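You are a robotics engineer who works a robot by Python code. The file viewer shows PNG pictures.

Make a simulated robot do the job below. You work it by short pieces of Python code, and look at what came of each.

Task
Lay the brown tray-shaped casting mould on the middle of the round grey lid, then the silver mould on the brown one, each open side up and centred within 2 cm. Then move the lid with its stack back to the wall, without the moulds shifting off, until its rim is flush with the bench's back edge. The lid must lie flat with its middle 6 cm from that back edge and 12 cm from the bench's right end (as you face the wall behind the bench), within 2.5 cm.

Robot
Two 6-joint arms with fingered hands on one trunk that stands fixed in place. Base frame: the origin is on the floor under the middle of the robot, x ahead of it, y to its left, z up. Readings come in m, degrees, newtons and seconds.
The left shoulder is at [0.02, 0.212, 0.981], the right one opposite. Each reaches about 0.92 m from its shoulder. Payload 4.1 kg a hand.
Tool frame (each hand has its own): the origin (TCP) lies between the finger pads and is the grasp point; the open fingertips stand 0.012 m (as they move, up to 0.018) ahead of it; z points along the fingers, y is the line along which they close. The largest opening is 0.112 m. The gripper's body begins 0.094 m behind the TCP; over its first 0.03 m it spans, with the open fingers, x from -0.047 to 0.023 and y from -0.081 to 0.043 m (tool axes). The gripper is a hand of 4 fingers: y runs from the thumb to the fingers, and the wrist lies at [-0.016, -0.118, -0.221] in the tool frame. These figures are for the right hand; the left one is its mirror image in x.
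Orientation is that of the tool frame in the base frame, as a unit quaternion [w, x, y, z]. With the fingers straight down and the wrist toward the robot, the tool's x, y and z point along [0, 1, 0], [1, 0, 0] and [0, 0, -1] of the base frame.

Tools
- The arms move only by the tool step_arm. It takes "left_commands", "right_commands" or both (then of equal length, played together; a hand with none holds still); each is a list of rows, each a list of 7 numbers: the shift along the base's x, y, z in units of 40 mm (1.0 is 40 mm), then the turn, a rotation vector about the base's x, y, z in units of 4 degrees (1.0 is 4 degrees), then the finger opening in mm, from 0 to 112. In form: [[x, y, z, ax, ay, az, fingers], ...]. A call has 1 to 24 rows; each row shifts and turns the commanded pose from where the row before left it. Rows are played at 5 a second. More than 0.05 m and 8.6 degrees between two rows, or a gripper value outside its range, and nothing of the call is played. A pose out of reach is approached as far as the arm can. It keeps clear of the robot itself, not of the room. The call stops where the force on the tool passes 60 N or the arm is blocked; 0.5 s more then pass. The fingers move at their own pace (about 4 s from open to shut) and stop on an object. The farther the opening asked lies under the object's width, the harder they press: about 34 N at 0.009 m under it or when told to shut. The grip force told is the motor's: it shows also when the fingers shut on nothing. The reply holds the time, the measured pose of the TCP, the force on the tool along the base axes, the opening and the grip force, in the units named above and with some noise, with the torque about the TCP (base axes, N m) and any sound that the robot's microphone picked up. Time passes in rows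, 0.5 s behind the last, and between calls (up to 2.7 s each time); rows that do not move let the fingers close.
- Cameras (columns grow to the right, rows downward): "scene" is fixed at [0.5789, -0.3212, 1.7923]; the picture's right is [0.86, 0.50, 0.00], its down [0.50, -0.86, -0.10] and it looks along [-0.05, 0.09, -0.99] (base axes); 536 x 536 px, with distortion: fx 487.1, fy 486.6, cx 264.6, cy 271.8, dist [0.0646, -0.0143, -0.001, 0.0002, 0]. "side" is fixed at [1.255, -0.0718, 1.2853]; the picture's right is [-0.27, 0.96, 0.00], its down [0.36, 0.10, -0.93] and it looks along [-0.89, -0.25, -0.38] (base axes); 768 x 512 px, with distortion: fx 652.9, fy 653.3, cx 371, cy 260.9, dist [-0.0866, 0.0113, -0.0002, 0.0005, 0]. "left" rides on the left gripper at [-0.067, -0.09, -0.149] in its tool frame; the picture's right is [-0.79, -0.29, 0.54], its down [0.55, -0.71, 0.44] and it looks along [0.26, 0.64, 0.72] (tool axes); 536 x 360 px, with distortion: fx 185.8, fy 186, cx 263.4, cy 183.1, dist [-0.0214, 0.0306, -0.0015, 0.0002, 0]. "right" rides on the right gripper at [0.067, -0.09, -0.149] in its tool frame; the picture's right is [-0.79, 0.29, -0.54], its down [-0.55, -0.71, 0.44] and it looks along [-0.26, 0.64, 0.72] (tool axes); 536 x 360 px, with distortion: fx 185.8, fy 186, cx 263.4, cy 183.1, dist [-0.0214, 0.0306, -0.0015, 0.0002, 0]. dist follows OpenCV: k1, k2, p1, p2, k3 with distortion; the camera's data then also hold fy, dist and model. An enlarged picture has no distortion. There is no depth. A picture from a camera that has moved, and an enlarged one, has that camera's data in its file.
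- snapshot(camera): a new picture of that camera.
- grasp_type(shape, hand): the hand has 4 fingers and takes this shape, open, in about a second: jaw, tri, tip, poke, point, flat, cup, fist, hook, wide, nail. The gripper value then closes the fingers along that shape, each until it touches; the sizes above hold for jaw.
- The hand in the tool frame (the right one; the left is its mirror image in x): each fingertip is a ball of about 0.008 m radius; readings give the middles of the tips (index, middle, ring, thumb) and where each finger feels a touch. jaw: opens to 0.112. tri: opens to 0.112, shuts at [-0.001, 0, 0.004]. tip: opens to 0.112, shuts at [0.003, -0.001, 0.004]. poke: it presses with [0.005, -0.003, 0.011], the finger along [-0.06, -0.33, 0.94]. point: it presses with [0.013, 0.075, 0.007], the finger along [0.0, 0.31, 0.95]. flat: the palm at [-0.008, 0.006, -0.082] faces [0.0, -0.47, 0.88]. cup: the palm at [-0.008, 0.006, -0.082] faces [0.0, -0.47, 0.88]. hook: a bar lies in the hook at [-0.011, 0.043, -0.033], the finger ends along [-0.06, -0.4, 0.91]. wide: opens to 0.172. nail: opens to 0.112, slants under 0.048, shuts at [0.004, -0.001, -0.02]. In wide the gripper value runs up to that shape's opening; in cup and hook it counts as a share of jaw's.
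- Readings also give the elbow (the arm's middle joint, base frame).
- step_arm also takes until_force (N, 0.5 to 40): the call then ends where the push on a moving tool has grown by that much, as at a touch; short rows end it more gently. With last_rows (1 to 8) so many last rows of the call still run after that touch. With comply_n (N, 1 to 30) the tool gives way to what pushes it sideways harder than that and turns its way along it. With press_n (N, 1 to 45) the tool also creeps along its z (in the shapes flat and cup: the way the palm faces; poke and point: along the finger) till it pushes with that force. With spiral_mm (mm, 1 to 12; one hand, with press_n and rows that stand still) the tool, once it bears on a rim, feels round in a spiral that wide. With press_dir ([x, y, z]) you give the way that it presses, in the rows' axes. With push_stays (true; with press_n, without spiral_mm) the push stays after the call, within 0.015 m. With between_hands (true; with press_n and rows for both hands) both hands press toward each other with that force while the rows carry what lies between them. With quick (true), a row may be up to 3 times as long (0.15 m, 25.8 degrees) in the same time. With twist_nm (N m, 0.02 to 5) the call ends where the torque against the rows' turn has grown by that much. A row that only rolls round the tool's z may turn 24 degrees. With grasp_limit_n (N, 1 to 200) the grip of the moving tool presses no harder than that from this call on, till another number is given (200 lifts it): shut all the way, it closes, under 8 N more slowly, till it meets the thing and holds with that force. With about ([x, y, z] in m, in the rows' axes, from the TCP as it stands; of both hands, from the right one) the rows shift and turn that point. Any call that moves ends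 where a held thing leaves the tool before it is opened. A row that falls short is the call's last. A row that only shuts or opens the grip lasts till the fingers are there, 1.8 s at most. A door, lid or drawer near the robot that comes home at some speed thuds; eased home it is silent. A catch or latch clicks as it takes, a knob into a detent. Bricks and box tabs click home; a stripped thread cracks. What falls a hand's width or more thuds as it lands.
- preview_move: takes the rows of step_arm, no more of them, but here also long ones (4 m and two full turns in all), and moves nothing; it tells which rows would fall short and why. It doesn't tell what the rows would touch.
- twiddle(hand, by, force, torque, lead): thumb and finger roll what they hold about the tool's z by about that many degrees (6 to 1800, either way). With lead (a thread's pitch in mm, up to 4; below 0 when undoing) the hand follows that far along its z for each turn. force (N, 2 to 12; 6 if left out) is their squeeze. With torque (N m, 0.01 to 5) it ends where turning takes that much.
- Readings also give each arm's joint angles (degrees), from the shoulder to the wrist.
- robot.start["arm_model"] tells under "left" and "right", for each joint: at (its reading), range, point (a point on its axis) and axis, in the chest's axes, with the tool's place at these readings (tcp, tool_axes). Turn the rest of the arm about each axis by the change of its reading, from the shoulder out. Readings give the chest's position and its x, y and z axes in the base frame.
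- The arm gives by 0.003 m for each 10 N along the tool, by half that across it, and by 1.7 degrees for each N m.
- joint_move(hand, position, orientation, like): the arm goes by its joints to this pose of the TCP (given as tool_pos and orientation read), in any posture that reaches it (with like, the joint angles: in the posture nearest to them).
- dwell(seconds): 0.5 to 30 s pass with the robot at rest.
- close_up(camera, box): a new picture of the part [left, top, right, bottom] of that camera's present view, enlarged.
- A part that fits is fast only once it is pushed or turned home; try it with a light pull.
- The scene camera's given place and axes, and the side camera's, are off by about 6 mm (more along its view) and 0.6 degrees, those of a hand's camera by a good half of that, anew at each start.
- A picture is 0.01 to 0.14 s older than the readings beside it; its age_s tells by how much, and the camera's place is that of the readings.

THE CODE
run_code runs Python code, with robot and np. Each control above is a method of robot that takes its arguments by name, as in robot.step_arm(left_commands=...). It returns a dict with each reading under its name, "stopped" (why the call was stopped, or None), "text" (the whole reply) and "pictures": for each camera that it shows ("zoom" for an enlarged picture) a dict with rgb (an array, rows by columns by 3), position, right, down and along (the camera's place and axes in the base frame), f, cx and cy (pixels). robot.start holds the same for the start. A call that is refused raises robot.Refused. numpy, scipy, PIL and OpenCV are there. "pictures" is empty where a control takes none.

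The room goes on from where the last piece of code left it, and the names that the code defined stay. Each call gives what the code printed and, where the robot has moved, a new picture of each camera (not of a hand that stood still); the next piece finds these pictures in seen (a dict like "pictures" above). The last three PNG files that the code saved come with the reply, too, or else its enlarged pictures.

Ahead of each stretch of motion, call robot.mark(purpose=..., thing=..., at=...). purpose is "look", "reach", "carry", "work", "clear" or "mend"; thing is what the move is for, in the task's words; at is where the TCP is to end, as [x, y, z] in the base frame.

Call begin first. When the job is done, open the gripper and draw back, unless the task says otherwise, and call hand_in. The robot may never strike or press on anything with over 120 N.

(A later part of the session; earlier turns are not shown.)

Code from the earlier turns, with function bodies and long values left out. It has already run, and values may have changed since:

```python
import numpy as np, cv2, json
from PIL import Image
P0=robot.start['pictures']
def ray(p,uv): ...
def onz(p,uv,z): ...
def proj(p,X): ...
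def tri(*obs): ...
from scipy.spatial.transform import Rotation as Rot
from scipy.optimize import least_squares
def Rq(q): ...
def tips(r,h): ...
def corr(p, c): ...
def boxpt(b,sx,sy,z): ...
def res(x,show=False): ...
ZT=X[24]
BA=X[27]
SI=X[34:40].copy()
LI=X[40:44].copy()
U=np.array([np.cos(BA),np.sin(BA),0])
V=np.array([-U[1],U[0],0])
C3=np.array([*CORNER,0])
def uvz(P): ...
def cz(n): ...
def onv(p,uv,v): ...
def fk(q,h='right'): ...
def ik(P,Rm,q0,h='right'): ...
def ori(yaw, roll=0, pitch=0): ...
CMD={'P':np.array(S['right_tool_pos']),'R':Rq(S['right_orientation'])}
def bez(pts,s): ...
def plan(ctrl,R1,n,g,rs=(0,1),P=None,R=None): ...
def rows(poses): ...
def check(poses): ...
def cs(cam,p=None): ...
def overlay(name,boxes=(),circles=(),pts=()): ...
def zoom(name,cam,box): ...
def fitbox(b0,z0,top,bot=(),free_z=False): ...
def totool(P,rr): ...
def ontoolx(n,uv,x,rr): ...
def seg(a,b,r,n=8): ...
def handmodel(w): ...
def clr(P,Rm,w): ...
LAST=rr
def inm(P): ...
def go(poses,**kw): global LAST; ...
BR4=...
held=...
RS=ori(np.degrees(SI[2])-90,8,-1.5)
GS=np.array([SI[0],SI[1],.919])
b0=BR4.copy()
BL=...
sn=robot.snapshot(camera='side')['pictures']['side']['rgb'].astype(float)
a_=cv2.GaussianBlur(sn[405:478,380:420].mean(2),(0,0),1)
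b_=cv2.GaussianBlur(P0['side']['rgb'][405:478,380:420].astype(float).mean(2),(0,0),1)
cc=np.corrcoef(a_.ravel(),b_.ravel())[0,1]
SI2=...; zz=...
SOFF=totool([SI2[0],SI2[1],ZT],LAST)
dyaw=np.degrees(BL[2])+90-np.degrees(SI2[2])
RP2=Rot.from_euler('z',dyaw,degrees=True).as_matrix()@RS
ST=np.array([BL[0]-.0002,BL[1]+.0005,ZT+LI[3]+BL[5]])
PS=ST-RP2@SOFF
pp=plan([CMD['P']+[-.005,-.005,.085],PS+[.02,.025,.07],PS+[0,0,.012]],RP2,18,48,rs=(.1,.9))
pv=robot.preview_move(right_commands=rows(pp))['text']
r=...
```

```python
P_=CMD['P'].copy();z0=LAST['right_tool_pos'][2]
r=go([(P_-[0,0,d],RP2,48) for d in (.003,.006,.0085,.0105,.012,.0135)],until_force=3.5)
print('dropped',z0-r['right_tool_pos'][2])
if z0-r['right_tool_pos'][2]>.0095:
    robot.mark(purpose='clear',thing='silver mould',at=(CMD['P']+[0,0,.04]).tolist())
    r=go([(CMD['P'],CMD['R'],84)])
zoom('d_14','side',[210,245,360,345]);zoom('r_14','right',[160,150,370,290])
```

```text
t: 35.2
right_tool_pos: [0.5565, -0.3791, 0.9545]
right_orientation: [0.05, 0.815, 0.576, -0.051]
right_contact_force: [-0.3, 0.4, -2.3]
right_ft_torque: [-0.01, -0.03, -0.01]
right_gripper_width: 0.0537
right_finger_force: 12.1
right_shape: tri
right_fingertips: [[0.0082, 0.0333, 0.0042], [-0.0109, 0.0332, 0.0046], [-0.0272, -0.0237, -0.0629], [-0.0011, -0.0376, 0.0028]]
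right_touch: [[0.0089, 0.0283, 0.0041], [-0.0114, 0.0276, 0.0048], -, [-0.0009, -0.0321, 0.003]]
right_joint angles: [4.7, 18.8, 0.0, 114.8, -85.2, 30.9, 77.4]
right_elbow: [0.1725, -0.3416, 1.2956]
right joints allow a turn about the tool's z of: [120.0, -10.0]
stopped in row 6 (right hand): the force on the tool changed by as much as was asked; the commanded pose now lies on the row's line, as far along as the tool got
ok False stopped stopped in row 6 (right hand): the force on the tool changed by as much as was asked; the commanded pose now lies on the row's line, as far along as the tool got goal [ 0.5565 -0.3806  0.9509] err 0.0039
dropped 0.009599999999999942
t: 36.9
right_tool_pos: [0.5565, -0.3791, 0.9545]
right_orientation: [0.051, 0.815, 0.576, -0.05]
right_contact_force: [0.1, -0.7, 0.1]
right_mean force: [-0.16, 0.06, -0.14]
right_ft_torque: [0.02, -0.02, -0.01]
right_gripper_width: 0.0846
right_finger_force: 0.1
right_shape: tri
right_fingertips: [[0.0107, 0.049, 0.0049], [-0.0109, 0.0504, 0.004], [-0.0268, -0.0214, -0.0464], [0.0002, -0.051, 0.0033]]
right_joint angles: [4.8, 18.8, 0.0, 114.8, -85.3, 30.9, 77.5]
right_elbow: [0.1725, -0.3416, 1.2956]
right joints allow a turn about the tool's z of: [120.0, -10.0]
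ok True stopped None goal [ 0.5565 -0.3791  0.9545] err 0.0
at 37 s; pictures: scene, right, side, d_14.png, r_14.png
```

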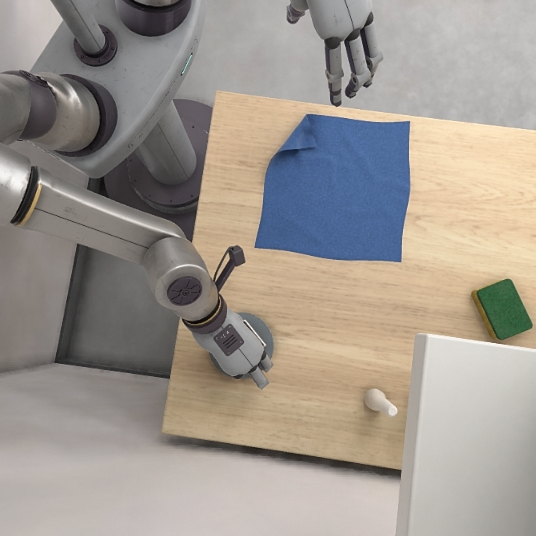

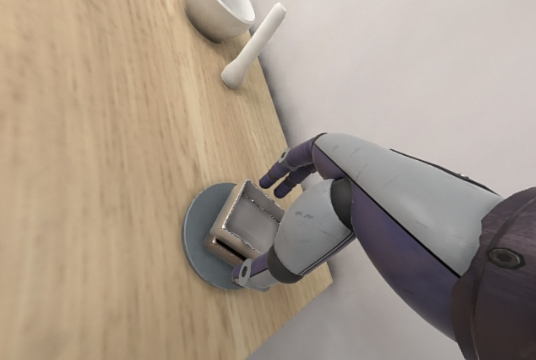

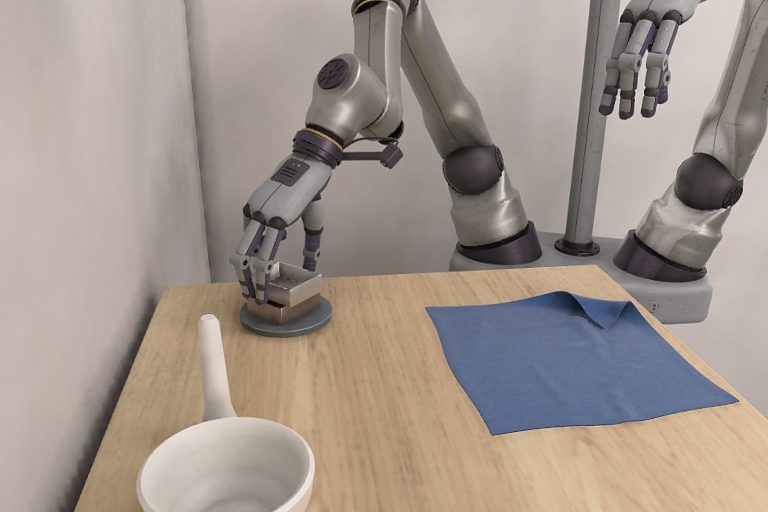

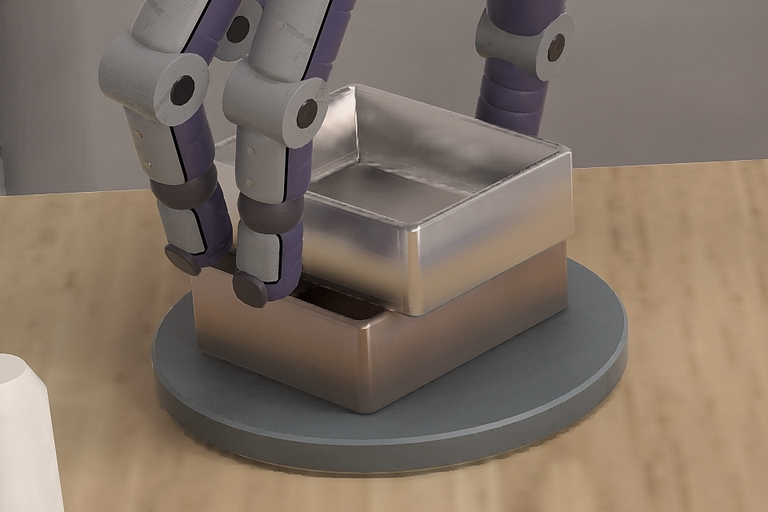

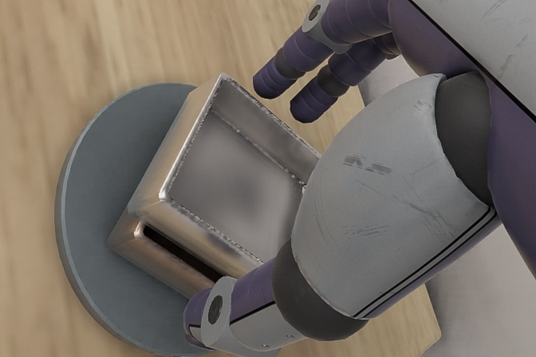

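```python
LU=uvz([LI[0],LI[1],0]);RU=ori(np.degrees(BA)-90,0,1.5)
def B(u,v,z): return C3+u*U+v*V+np.array([0,0,z])
PU=B(LU[0],LU[1]+.067+.011+.0635,.920)
P_=CMD['P'].copy()
up=[(P_+[0,0,d],CMD['R'],112) for d in (.005,.015,.027)]
pp=up+plan([P_+[0,0,.065],PU+[0,0,.13],PU+[0,0,.09],PU],RU,15,112,rs=(.02,.65),P=up[-1][0])
def stackclr(P,Rm,w):
    o=[]
    for p,rad in handmodel(w)+seg([0,-w/2-.008,.003],[0,-.055,-.05],.01):
        q=P+Rm@p;o.append(np.hypot(max(0,np.linalg.norm(q[:2]-BL[:2])-.047),max(0,q[2]-.9595))-rad)
    return min(o)
print([round(float(stackclr(p,rm,.112)),3) for p,rm,g in pp])
check(pp)
```

```text
[0.004, 0.006, 0.013, 0.018, 0.027, 0.033, 0.039, 0.045, 0.048, 0.048, 0.042, 0.033, 0.025, 0.023, 0.021, 0.02, 0.015, 0.013]
max step 0.021442550450985816 7.170135323852291
[0.121 0.17  0.96 ] [  4  18   0 114 -83  31  76] wrist [0.038 0.263 1.178] cam [0.109 0.297 1.096] 0.0
[0.121 0.17  0.97 ] [  3  18   0 113 -80  32  73] wrist [0.038 0.263 1.188] cam [0.109 0.297 1.106] 0.0
[0.121 0.17  0.982] [  2  17   0 112 -77  34  69] wrist [0.038 0.263 1.2  ] cam [0.109 0.297 1.118] 0.0
[0.121 0.171 0.987] [  1  17   0 111 -75  35  68] wrist [0.039 0.264 1.206] cam [0.109 0.298 1.124] 0.0
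[0.121 0.177 0.996] [  0  17   0 110 -74  38  71] wrist [0.042 0.274 1.215] cam [0.116 0.304 1.133] 0.0
[0.12  0.188 1.004] [ -3  16   0 110 -72  42  75] wrist [0.047 0.288 1.223] cam [0.124 0.314 1.142] 0.0
[0.12  0.203 1.011] [ -6  16   0 110 -71  47  81] wrist [0.054 0.307 1.231] cam [0.134 0.326 1.151] 0.0
[0.12  0.221 1.017] [-10  17   0 110 -69  53  87] wrist [0.062 0.328 1.237] cam [0.144 0.34  1.159] 0.0
[0.119 0.241 1.021] [-13  17   0 110 -67  58  94] wrist [0.071 0.351 1.241] cam [0.155 0.354 1.165] 0.0
[0.119 0.262 1.021] [-17  19   0 109 -64  64 102] wrist [0.081 0.374 1.243] cam [0.166 0.368 1.167] 0.0
[0.119 0.283 1.016] [-19  20   0 109 -62  68 110] wrist [0.09  0.396 1.239] cam [0.176 0.38  1.164] 0.0
[0.118 0.299 1.003] [-21  22   0 109 -59  71 118] wrist [0.1   0.412 1.227] cam [0.184 0.387 1.154] 0.0
[0.118 0.309 0.985] [-22  23   0 112 -60  70 122] wrist [0.102 0.421 1.209] cam [0.185 0.395 1.136] 0.0
[0.118 0.312 0.967] [-21  24   0 114 -61  68 125] wrist [0.102 0.425 1.191] cam [0.185 0.398 1.118] 0.0
[0.118 0.314 0.95 ] [-20  25   0 116 -63  66 128] wrist [0.102 0.426 1.175] cam [0.185 0.4   1.101] 0.0
[0.118 0.314 0.936] [-20  26   0 117 -64  64 130] wrist [0.102 0.426 1.161] cam [0.185 0.4   1.088] 0.0
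[0.118 0.314 0.926] [-19  27   0 119 -65  63 132] wrist [0.102 0.426 1.151] cam [0.185 0.4   1.077] 0.0
[0.118 0.314 0.92 ] [-19  27   0 119 -66  63 133] wrist [0.102 0.426 1.144] cam [0.185 0.4   1.071] 0.0
every row is in reach
right fingertips at the last pose, as now bent (base frame): [[0.527, -0.29, 0.912], [0.507, -0.299, 0.913], [0.466, -0.239, 0.965], [0.48, -0.201, 0.916]]
at 37 s; pictures: scene, side
```

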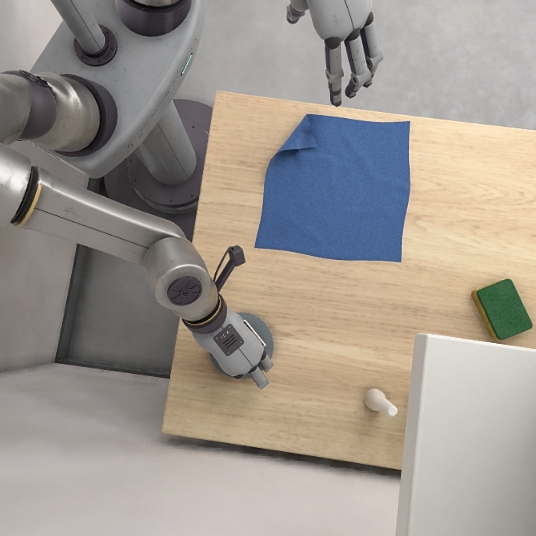

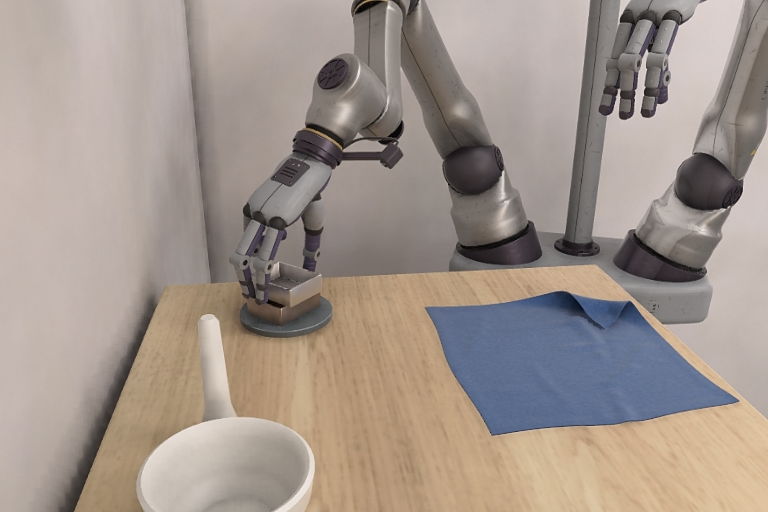

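```python
robot.mark(purpose='reach',thing='round grey lid',at=PU.tolist())
r=go(pp);print(uvz(tips(r,'right')))
zoom('d_15','side',[225,245,375,345]);zoom('s_15','scene',[196,290,286,380]);zoom('r_15','right',[200,110,350,210])
```

```text
t: 40.9
right_tool_pos: [0.499, -0.2474, 0.9192]
right_orientation: [-0.013, 0.982, 0.188, -0.003]
right_contact_force: [1.0, -0.2, 0.3]
right_ft_torque: [0.02, 0.01, 0.01]
right_gripper_width: 0.1072
right_finger_force: 0.0
right_shape: tri
right_fingertips: [[0.0121, 0.0627, 0.0037], [-0.0115, 0.0638, 0.0041], [-0.0273, -0.0218, -0.0455], [0.0001, -0.0642, 0.002]]
right_joint angles: [-18.5, 27.5, 0.0, 119.1, -66.4, 62.7, 132.9]
right_elbow: [0.2152, -0.261, 1.2942]
right joints allow a turn about the tool's z of: [80.0, -80.0]
ok True stopped None goal [ 0.5003 -0.2467  0.92  ] err 0.0017
[[0.1284 0.2512 0.9138]
 [0.1048 0.2502 0.9134]
 [0.0895 0.3346 0.9653]
 [0.1171 0.3781 0.9189]]
at 41 s; pictures: scene, right, side, d_15.png, s_15.png, r_15.png
```

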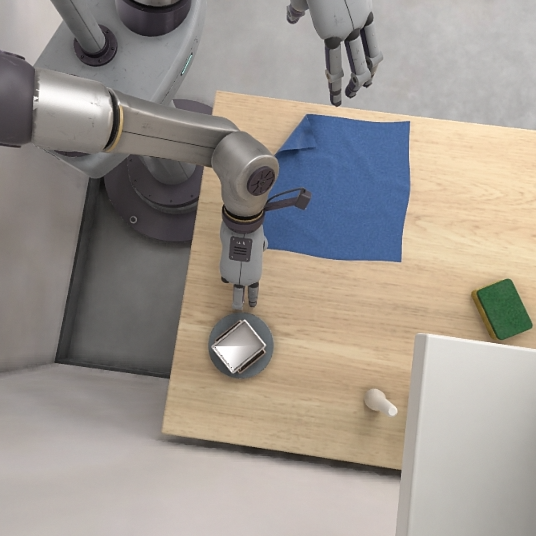

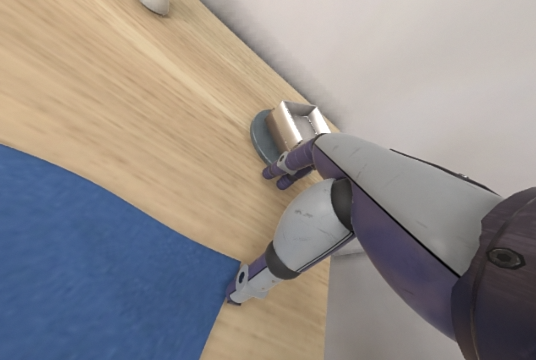

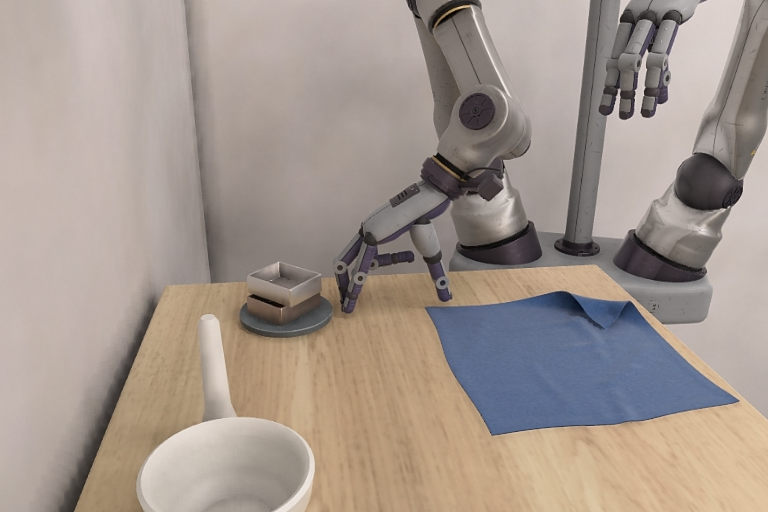

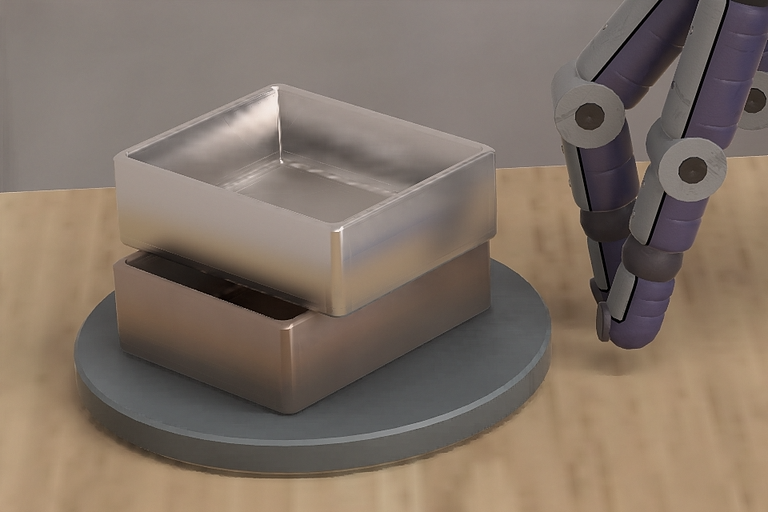

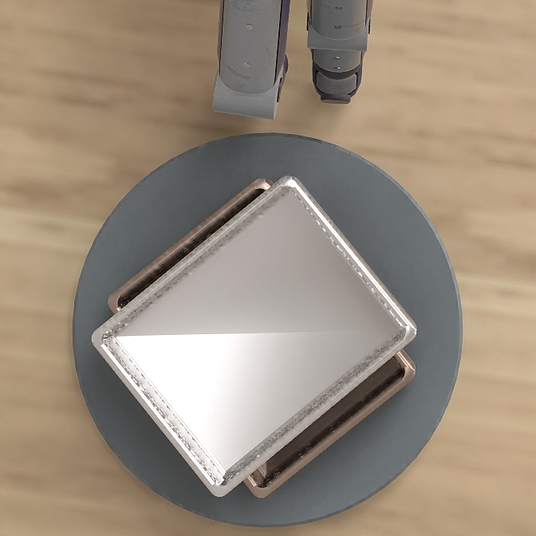

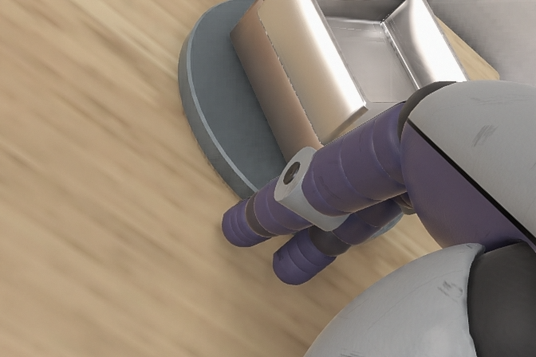

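```python
def fitlid(name,c0):
    p=cz(name);im=cv2.GaussianBlur(p['rgb'].astype(np.float32),(0,0),1);d=(im[...,0]-im[...,2])/(im.sum(2)+1);pts=[]
    for a in np.linspace(0,2*np.pi,120,endpoint=False):
        rs=np.linspace(.051,.072,106);Pp=np.stack([c0[0]+rs*np.cos(a),c0[1]+rs*np.sin(a),np.full_like(rs,ZT+LI[3])],1)
        q=proj(p,Pp).astype(np.float32);v=cv2.remap(d,q[None,:,0],q[None,:,1],cv2.INTER_LINEAR)[0]
        i=np.where((v[:-1]<.03)&(v[1:]>=.03))[0]
        if len(i) and v[max(i[-1]-8,0)]<0: pts.append(Pp[i[-1],:2])
    pts=np.array(pts);s=least_squares(lambda x:(np.linalg.norm(pts-x[:2],axis=1)-x[2])/.0005,[*c0[:2],.059],loss='cauchy',x_scale=.01)
    return s.x,len(pts)
l,n=fitlid('s_15',LI);print('before',uvz([l[0],l[1],0]),l[2],n)
s0=SI2.copy();s0[:3]=[BL[0],BL[1],1.19]
SL,_=fitbox(s0,ZT+.0335,[('s_15',(1,1),(290,173)),('s_15',(1,-1),(420,332)),('s_15',(-1,-1),(218,498)),('s_15',(-1,1),(89,338))]);print('silver-brown',SL[:2]-BL[:2],'silver-lid',SL[:2]-l[:2])
P_=CMD['P'].copy()
robot.mark(purpose='work',thing='round grey lid with its stack',at=(P_-.1237*V-[0,0,.003]).tolist())
pp=[(P_-V*.005*i-[0,0,.003*min(1,i/1.5)],RU,112) for i in range(1,9)]
r=go(pp,until_force=15);T=uvz(tips(r,'right'));print(T)
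zoom('d_16','side',[205,245,355,345]);zoom('s_16','scene',[190,303,288,401])
l,n=fitlid('s_16',B(.119,T[:2,1].mean()-.067,0));LU2=uvz([l[0],l[1],0]);print('lid',LU2,l[2],n,'tip offset',T[:2,1].mean()-LU2[1])
```

```text
before [0.1181 0.1722 0.    ] 0.05863941100646678 120
res mm [-0.2  0.1 -0.4  0.2  0.3  0.1  0.3 -0.3  0. ]
silver-brown [-0.0015  0.0013] silver-lid [-0.0009 -0.0004]
t: 43.0
right_tool_pos: [0.5141, -0.2847, 0.9145]
right_orientation: [-0.013, 0.982, 0.188, -0.003]
right_contact_force: [-0.8, 2.0, 0.4]
right_ft_torque: [-0.01, -0.05, -0.01]
right_gripper_width: 0.1063
right_finger_force: 0.0
right_shape: tri
right_fingertips: [[0.0121, 0.0627, 0.0037], [-0.0115, 0.0638, 0.0041], [-0.0273, -0.0218, -0.0455], [0.0001, -0.0642, 0.002]]
right_touch: [[0.0076, 0.07, 0.0079], [-0.0056, 0.0724, 0.0029], -, -]
right_joint angles: [-13.1, 27.4, 0.0, 117.0, -69.0, 60.6, 129.2]
right_elbow: [0.2175, -0.275, 1.2905]
right joints allow a turn about the tool's z of: [80.0, -70.0]
ok True stopped None goal [ 0.5153 -0.2838  0.917 ] err 0.0029
[[0.1285 0.211  0.9091]
 [0.1049 0.21   0.9087]
 [0.0896 0.2943 0.9606]
 [0.1171 0.3378 0.9142]]
lid [0.1188 0.1449 0.    ] 0.05863773811874237 110 tip offset 0.06553832441011515
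at 43 s; pictures: scene, right, side, d_16.png, s_16.png
```

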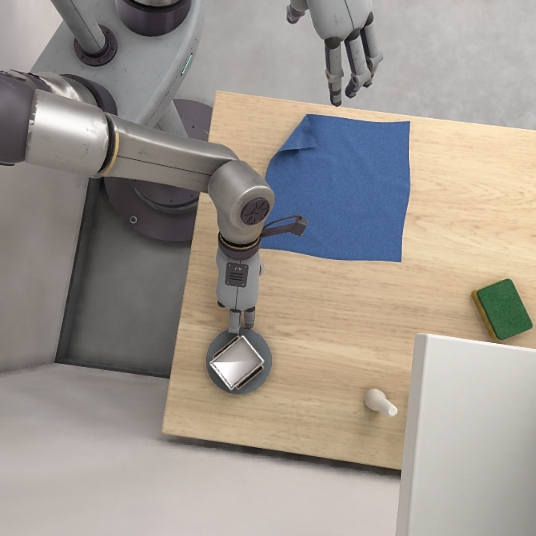

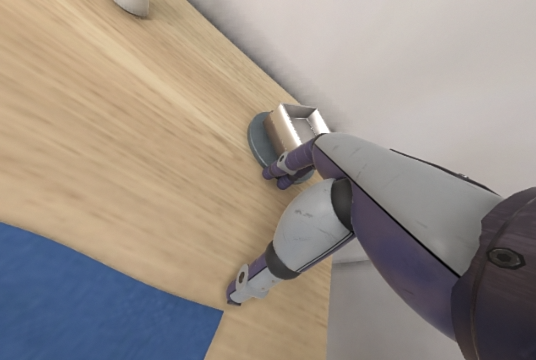

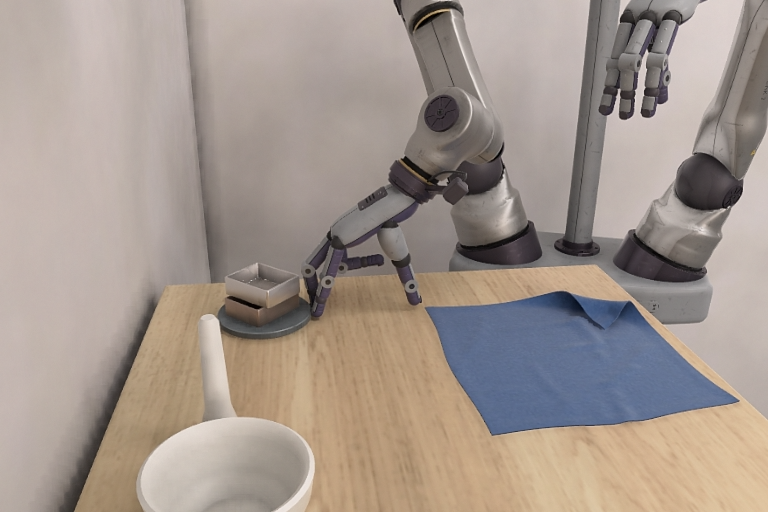

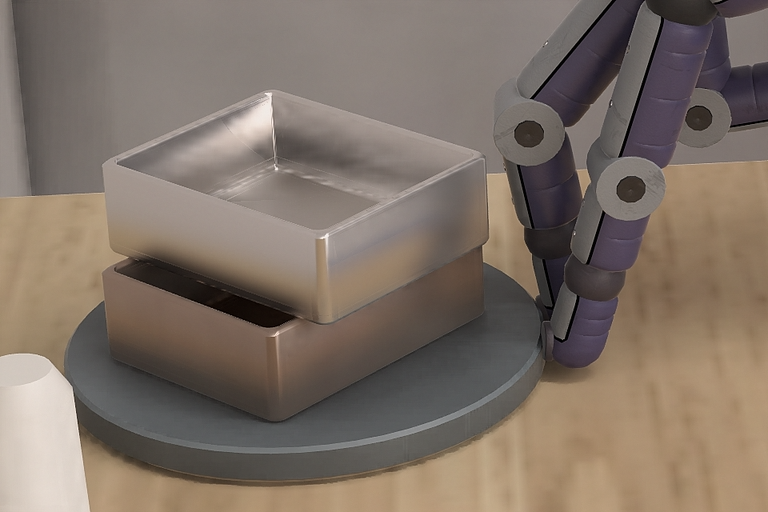

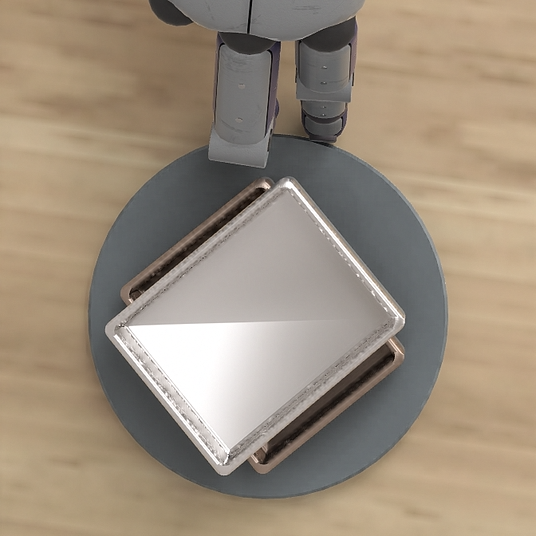

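```python
P_=CMD['P'].copy();D=LU2[1]-.0595
END=P_-V*D+U*.001+[0,0,.001]
robot.mark(purpose='work',thing='round grey lid with its stack',at=END.tolist())
fs=np.cumsum([.6]+[1]*16+[.7,.35]);fs/=fs[-1]
pp=[(P_+(-V*D+U*.001)*f+[0,0,.001*min(1,f*6)],RU,112) for f in fs]
r=go(pp,until_force=12);T=uvz(tips(r,'right'));print(T)
zoom('d_17','side',[140,245,290,345]);zoom('s_17','scene',[150,335,290,475])
l,n=fitlid('s_17',B(.12,T[:2,1].mean()-.0655,0));LU3=uvz([l[0],l[1],0]);print('lid',LU3,l[2],n)
```

```text
t: 47.3
right_tool_pos: [0.5481, -0.3627, 0.9158]
right_orientation: [-0.013, 0.982, 0.188, -0.003]
right_contact_force: [-0.3, 1.8, -0.2]
right_ft_torque: [0.03, 0.01, 0.03]
right_gripper_width: 0.1062
right_finger_force: 0.1
right_shape: tri
right_fingertips: [[0.0121, 0.0627, 0.0037], [-0.0115, 0.0638, 0.0041], [-0.0273, -0.0218, -0.0455], [0.0001, -0.0642, 0.002]]
right_touch: [[0.0083, 0.0711, 0.0081], [-0.0061, 0.0704, 0.0043], -, -]
right_joint angles: [-3.0, 28.5, 0.0, 108.7, -71.5, 57.1, 118.8]
right_elbow: [0.2291, -0.3096, 1.2722]
right joints allow a turn about the tool's z of: [80.0, -60.0]
ok True stopped None goal [ 0.5482 -0.3627  0.918 ] err 0.0022
[[0.1308 0.1259 0.9104]
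 [0.1072 0.1249 0.91  ]
 [0.0919 0.2093 0.9619]
 [0.1195 0.2528 0.9155]]
lid [0.1173 0.0602 0.    ] 0.05864214340996454 104
at 47 s; pictures: scene, right, side, d_17.png, s_17.png
```

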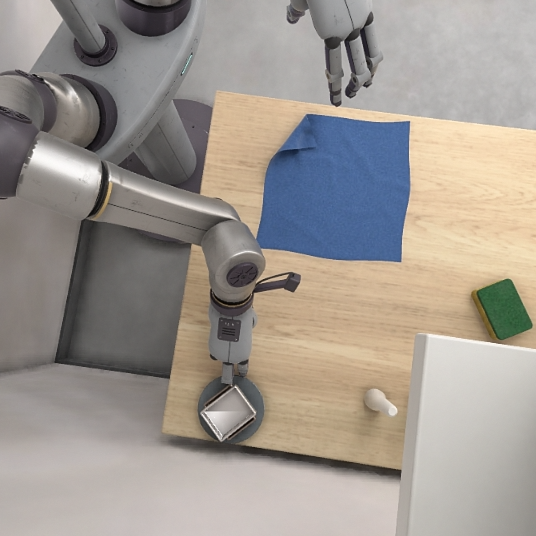

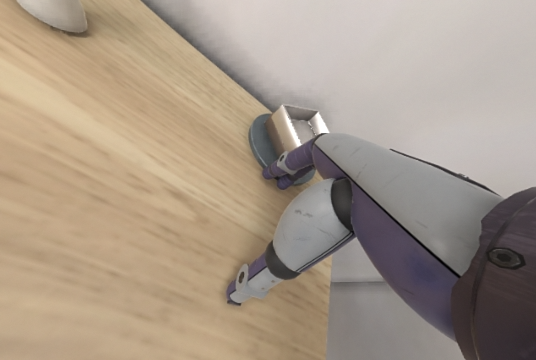

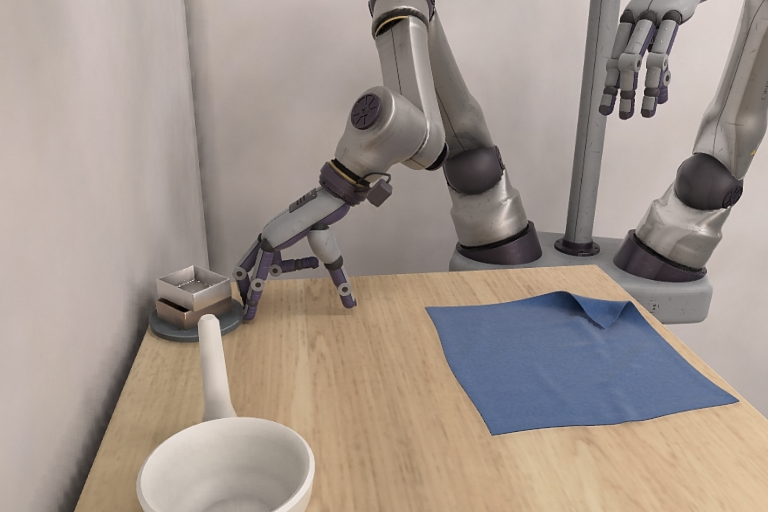

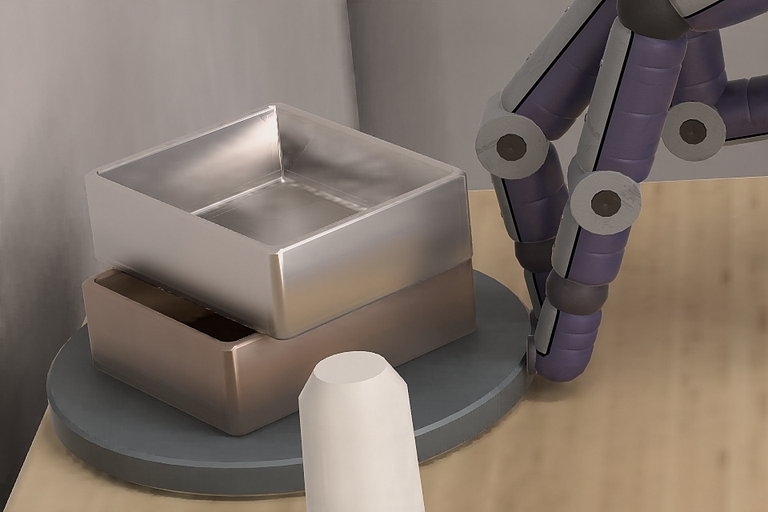

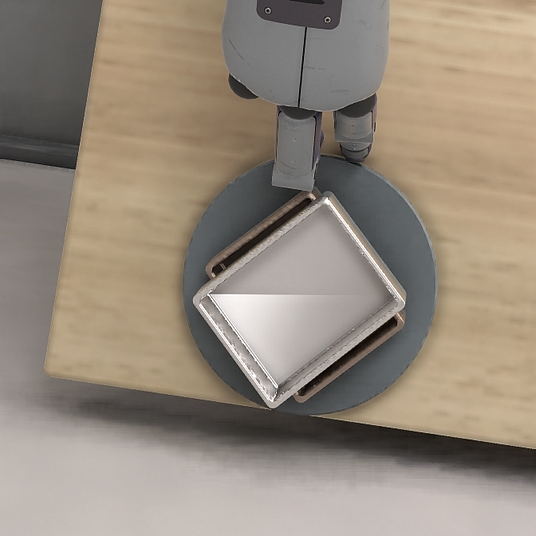

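```python
P_=CMD['P'].copy();OUT=P_+V*.07+[0,0,.11]
pp=plan([P_+V*.05+[0,0,.015],OUT],RU,9,112)
robot.mark(purpose='clear',thing='round grey lid with its stack',at=OUT.tolist())
r=go(pp)
zoom('d_18','side',[130,255,265,345]);zoom('s_18','scene',[186,366,276,456])
l,n=fitlid('s_18',l);print('lid',uvz([l[0],l[1],0]),l[2],n)
sn=robot.snapshot(camera='scene')['pictures']['scene']['rgb']
Image.fromarray(((sn.astype(float)+P0['scene']['rgb'])/2).astype(np.uint8)).save('blend.png')
```

```text
t: 49.7
right_tool_pos: [0.5211, -0.2991, 1.0254]
right_orientation: [-0.013, 0.982, 0.188, -0.003]
right_contact_force: [0.1, 0.8, 0.5]
right_ft_torque: [0.02, -0.02, -0.05]
right_gripper_width: 0.1069
right_finger_force: 0.0
right_shape: tri
right_fingertips: [[0.0121, 0.0627, 0.0037], [-0.0115, 0.0638, 0.0041], [-0.0273, -0.0218, -0.0455], [0.0001, -0.0642, 0.002]]
right_joint angles: [-17.1, 21.8, 0.0, 102.2, -58.7, 72.4, 110.7]
right_elbow: [0.1834, -0.2801, 1.3128]
right joints allow a turn about the tool's z of: [60.0, -70.0]
ok True stopped None goal [ 0.522  -0.2977  1.028 ] err 0.0031
lid [0.1174 0.0603 0.    ] 0.05871388711161145 117
at 50 s; pictures: scene, right, side, d_18.png, s_18.png, blend.png
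```

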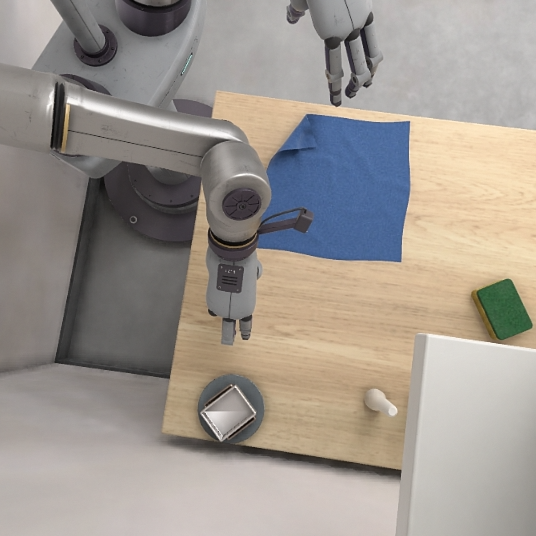

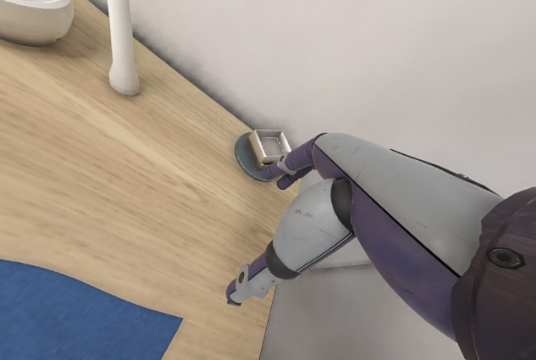

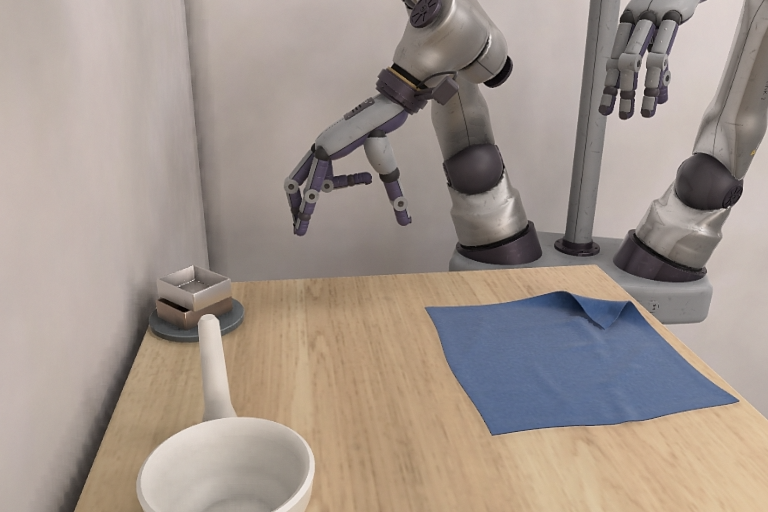

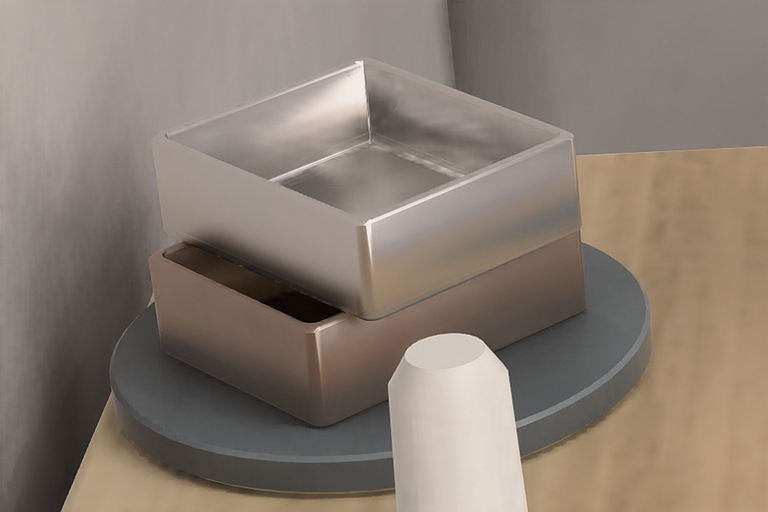

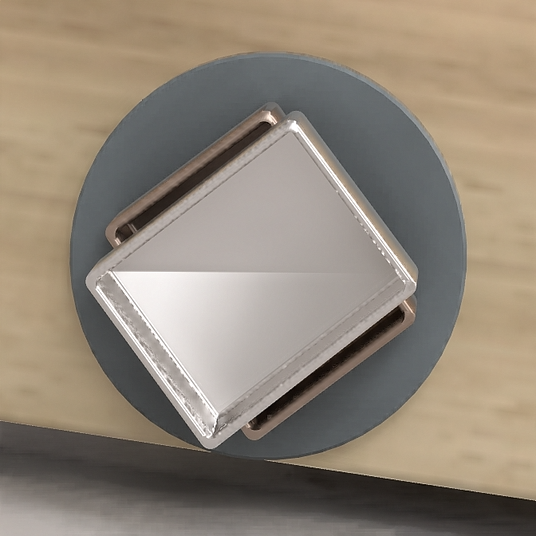

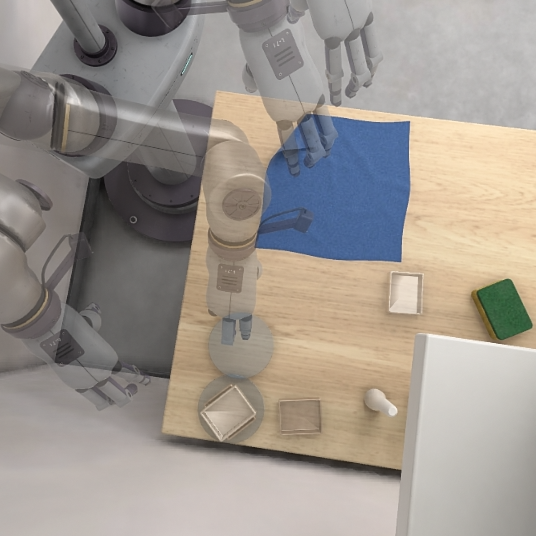

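```python
s0[:3]=[l[0],l[1],1.19];b0[:3]=[l[0],l[1],-.37]
SF,_=fitbox(s0,ZT+.0335,[('s_18',(1,1),(291,117)),('s_18',(1,-1),(419,286)),('s_18',(-1,-1),(208,452)),('s_18',(-1,1),(82,283))])
BF,_=fitbox(b0,ZT+.01,[('s_18',(-1,1),(272,106)),('s_18',(1,1),(419,316)),('s_18',(1,-1),(251,442)),('s_18',(-1,-1),(103,234))])
print('brown-lid mm',np.linalg.norm(BF[:2]-l[:2])*1e3,'silver-brown mm',np.linalg.norm(SF[:2]-BF[:2])*1e3)
```

```text
res mm [-0.2  0.3 -0.5  0.1  0.4 -0.1  0.3 -0.4  0. ]
res mm [-1.2  0.8 -0.4  0.6  0.9 -0.2  0.7 -1.2  0. ]
brown-lid mm 1.677775610020096 silver-brown mm 1.829506142553928
at 50 s; pictures: none, as the robot has not moved
```

Request:
hand_in()

```text
Handed in.
```

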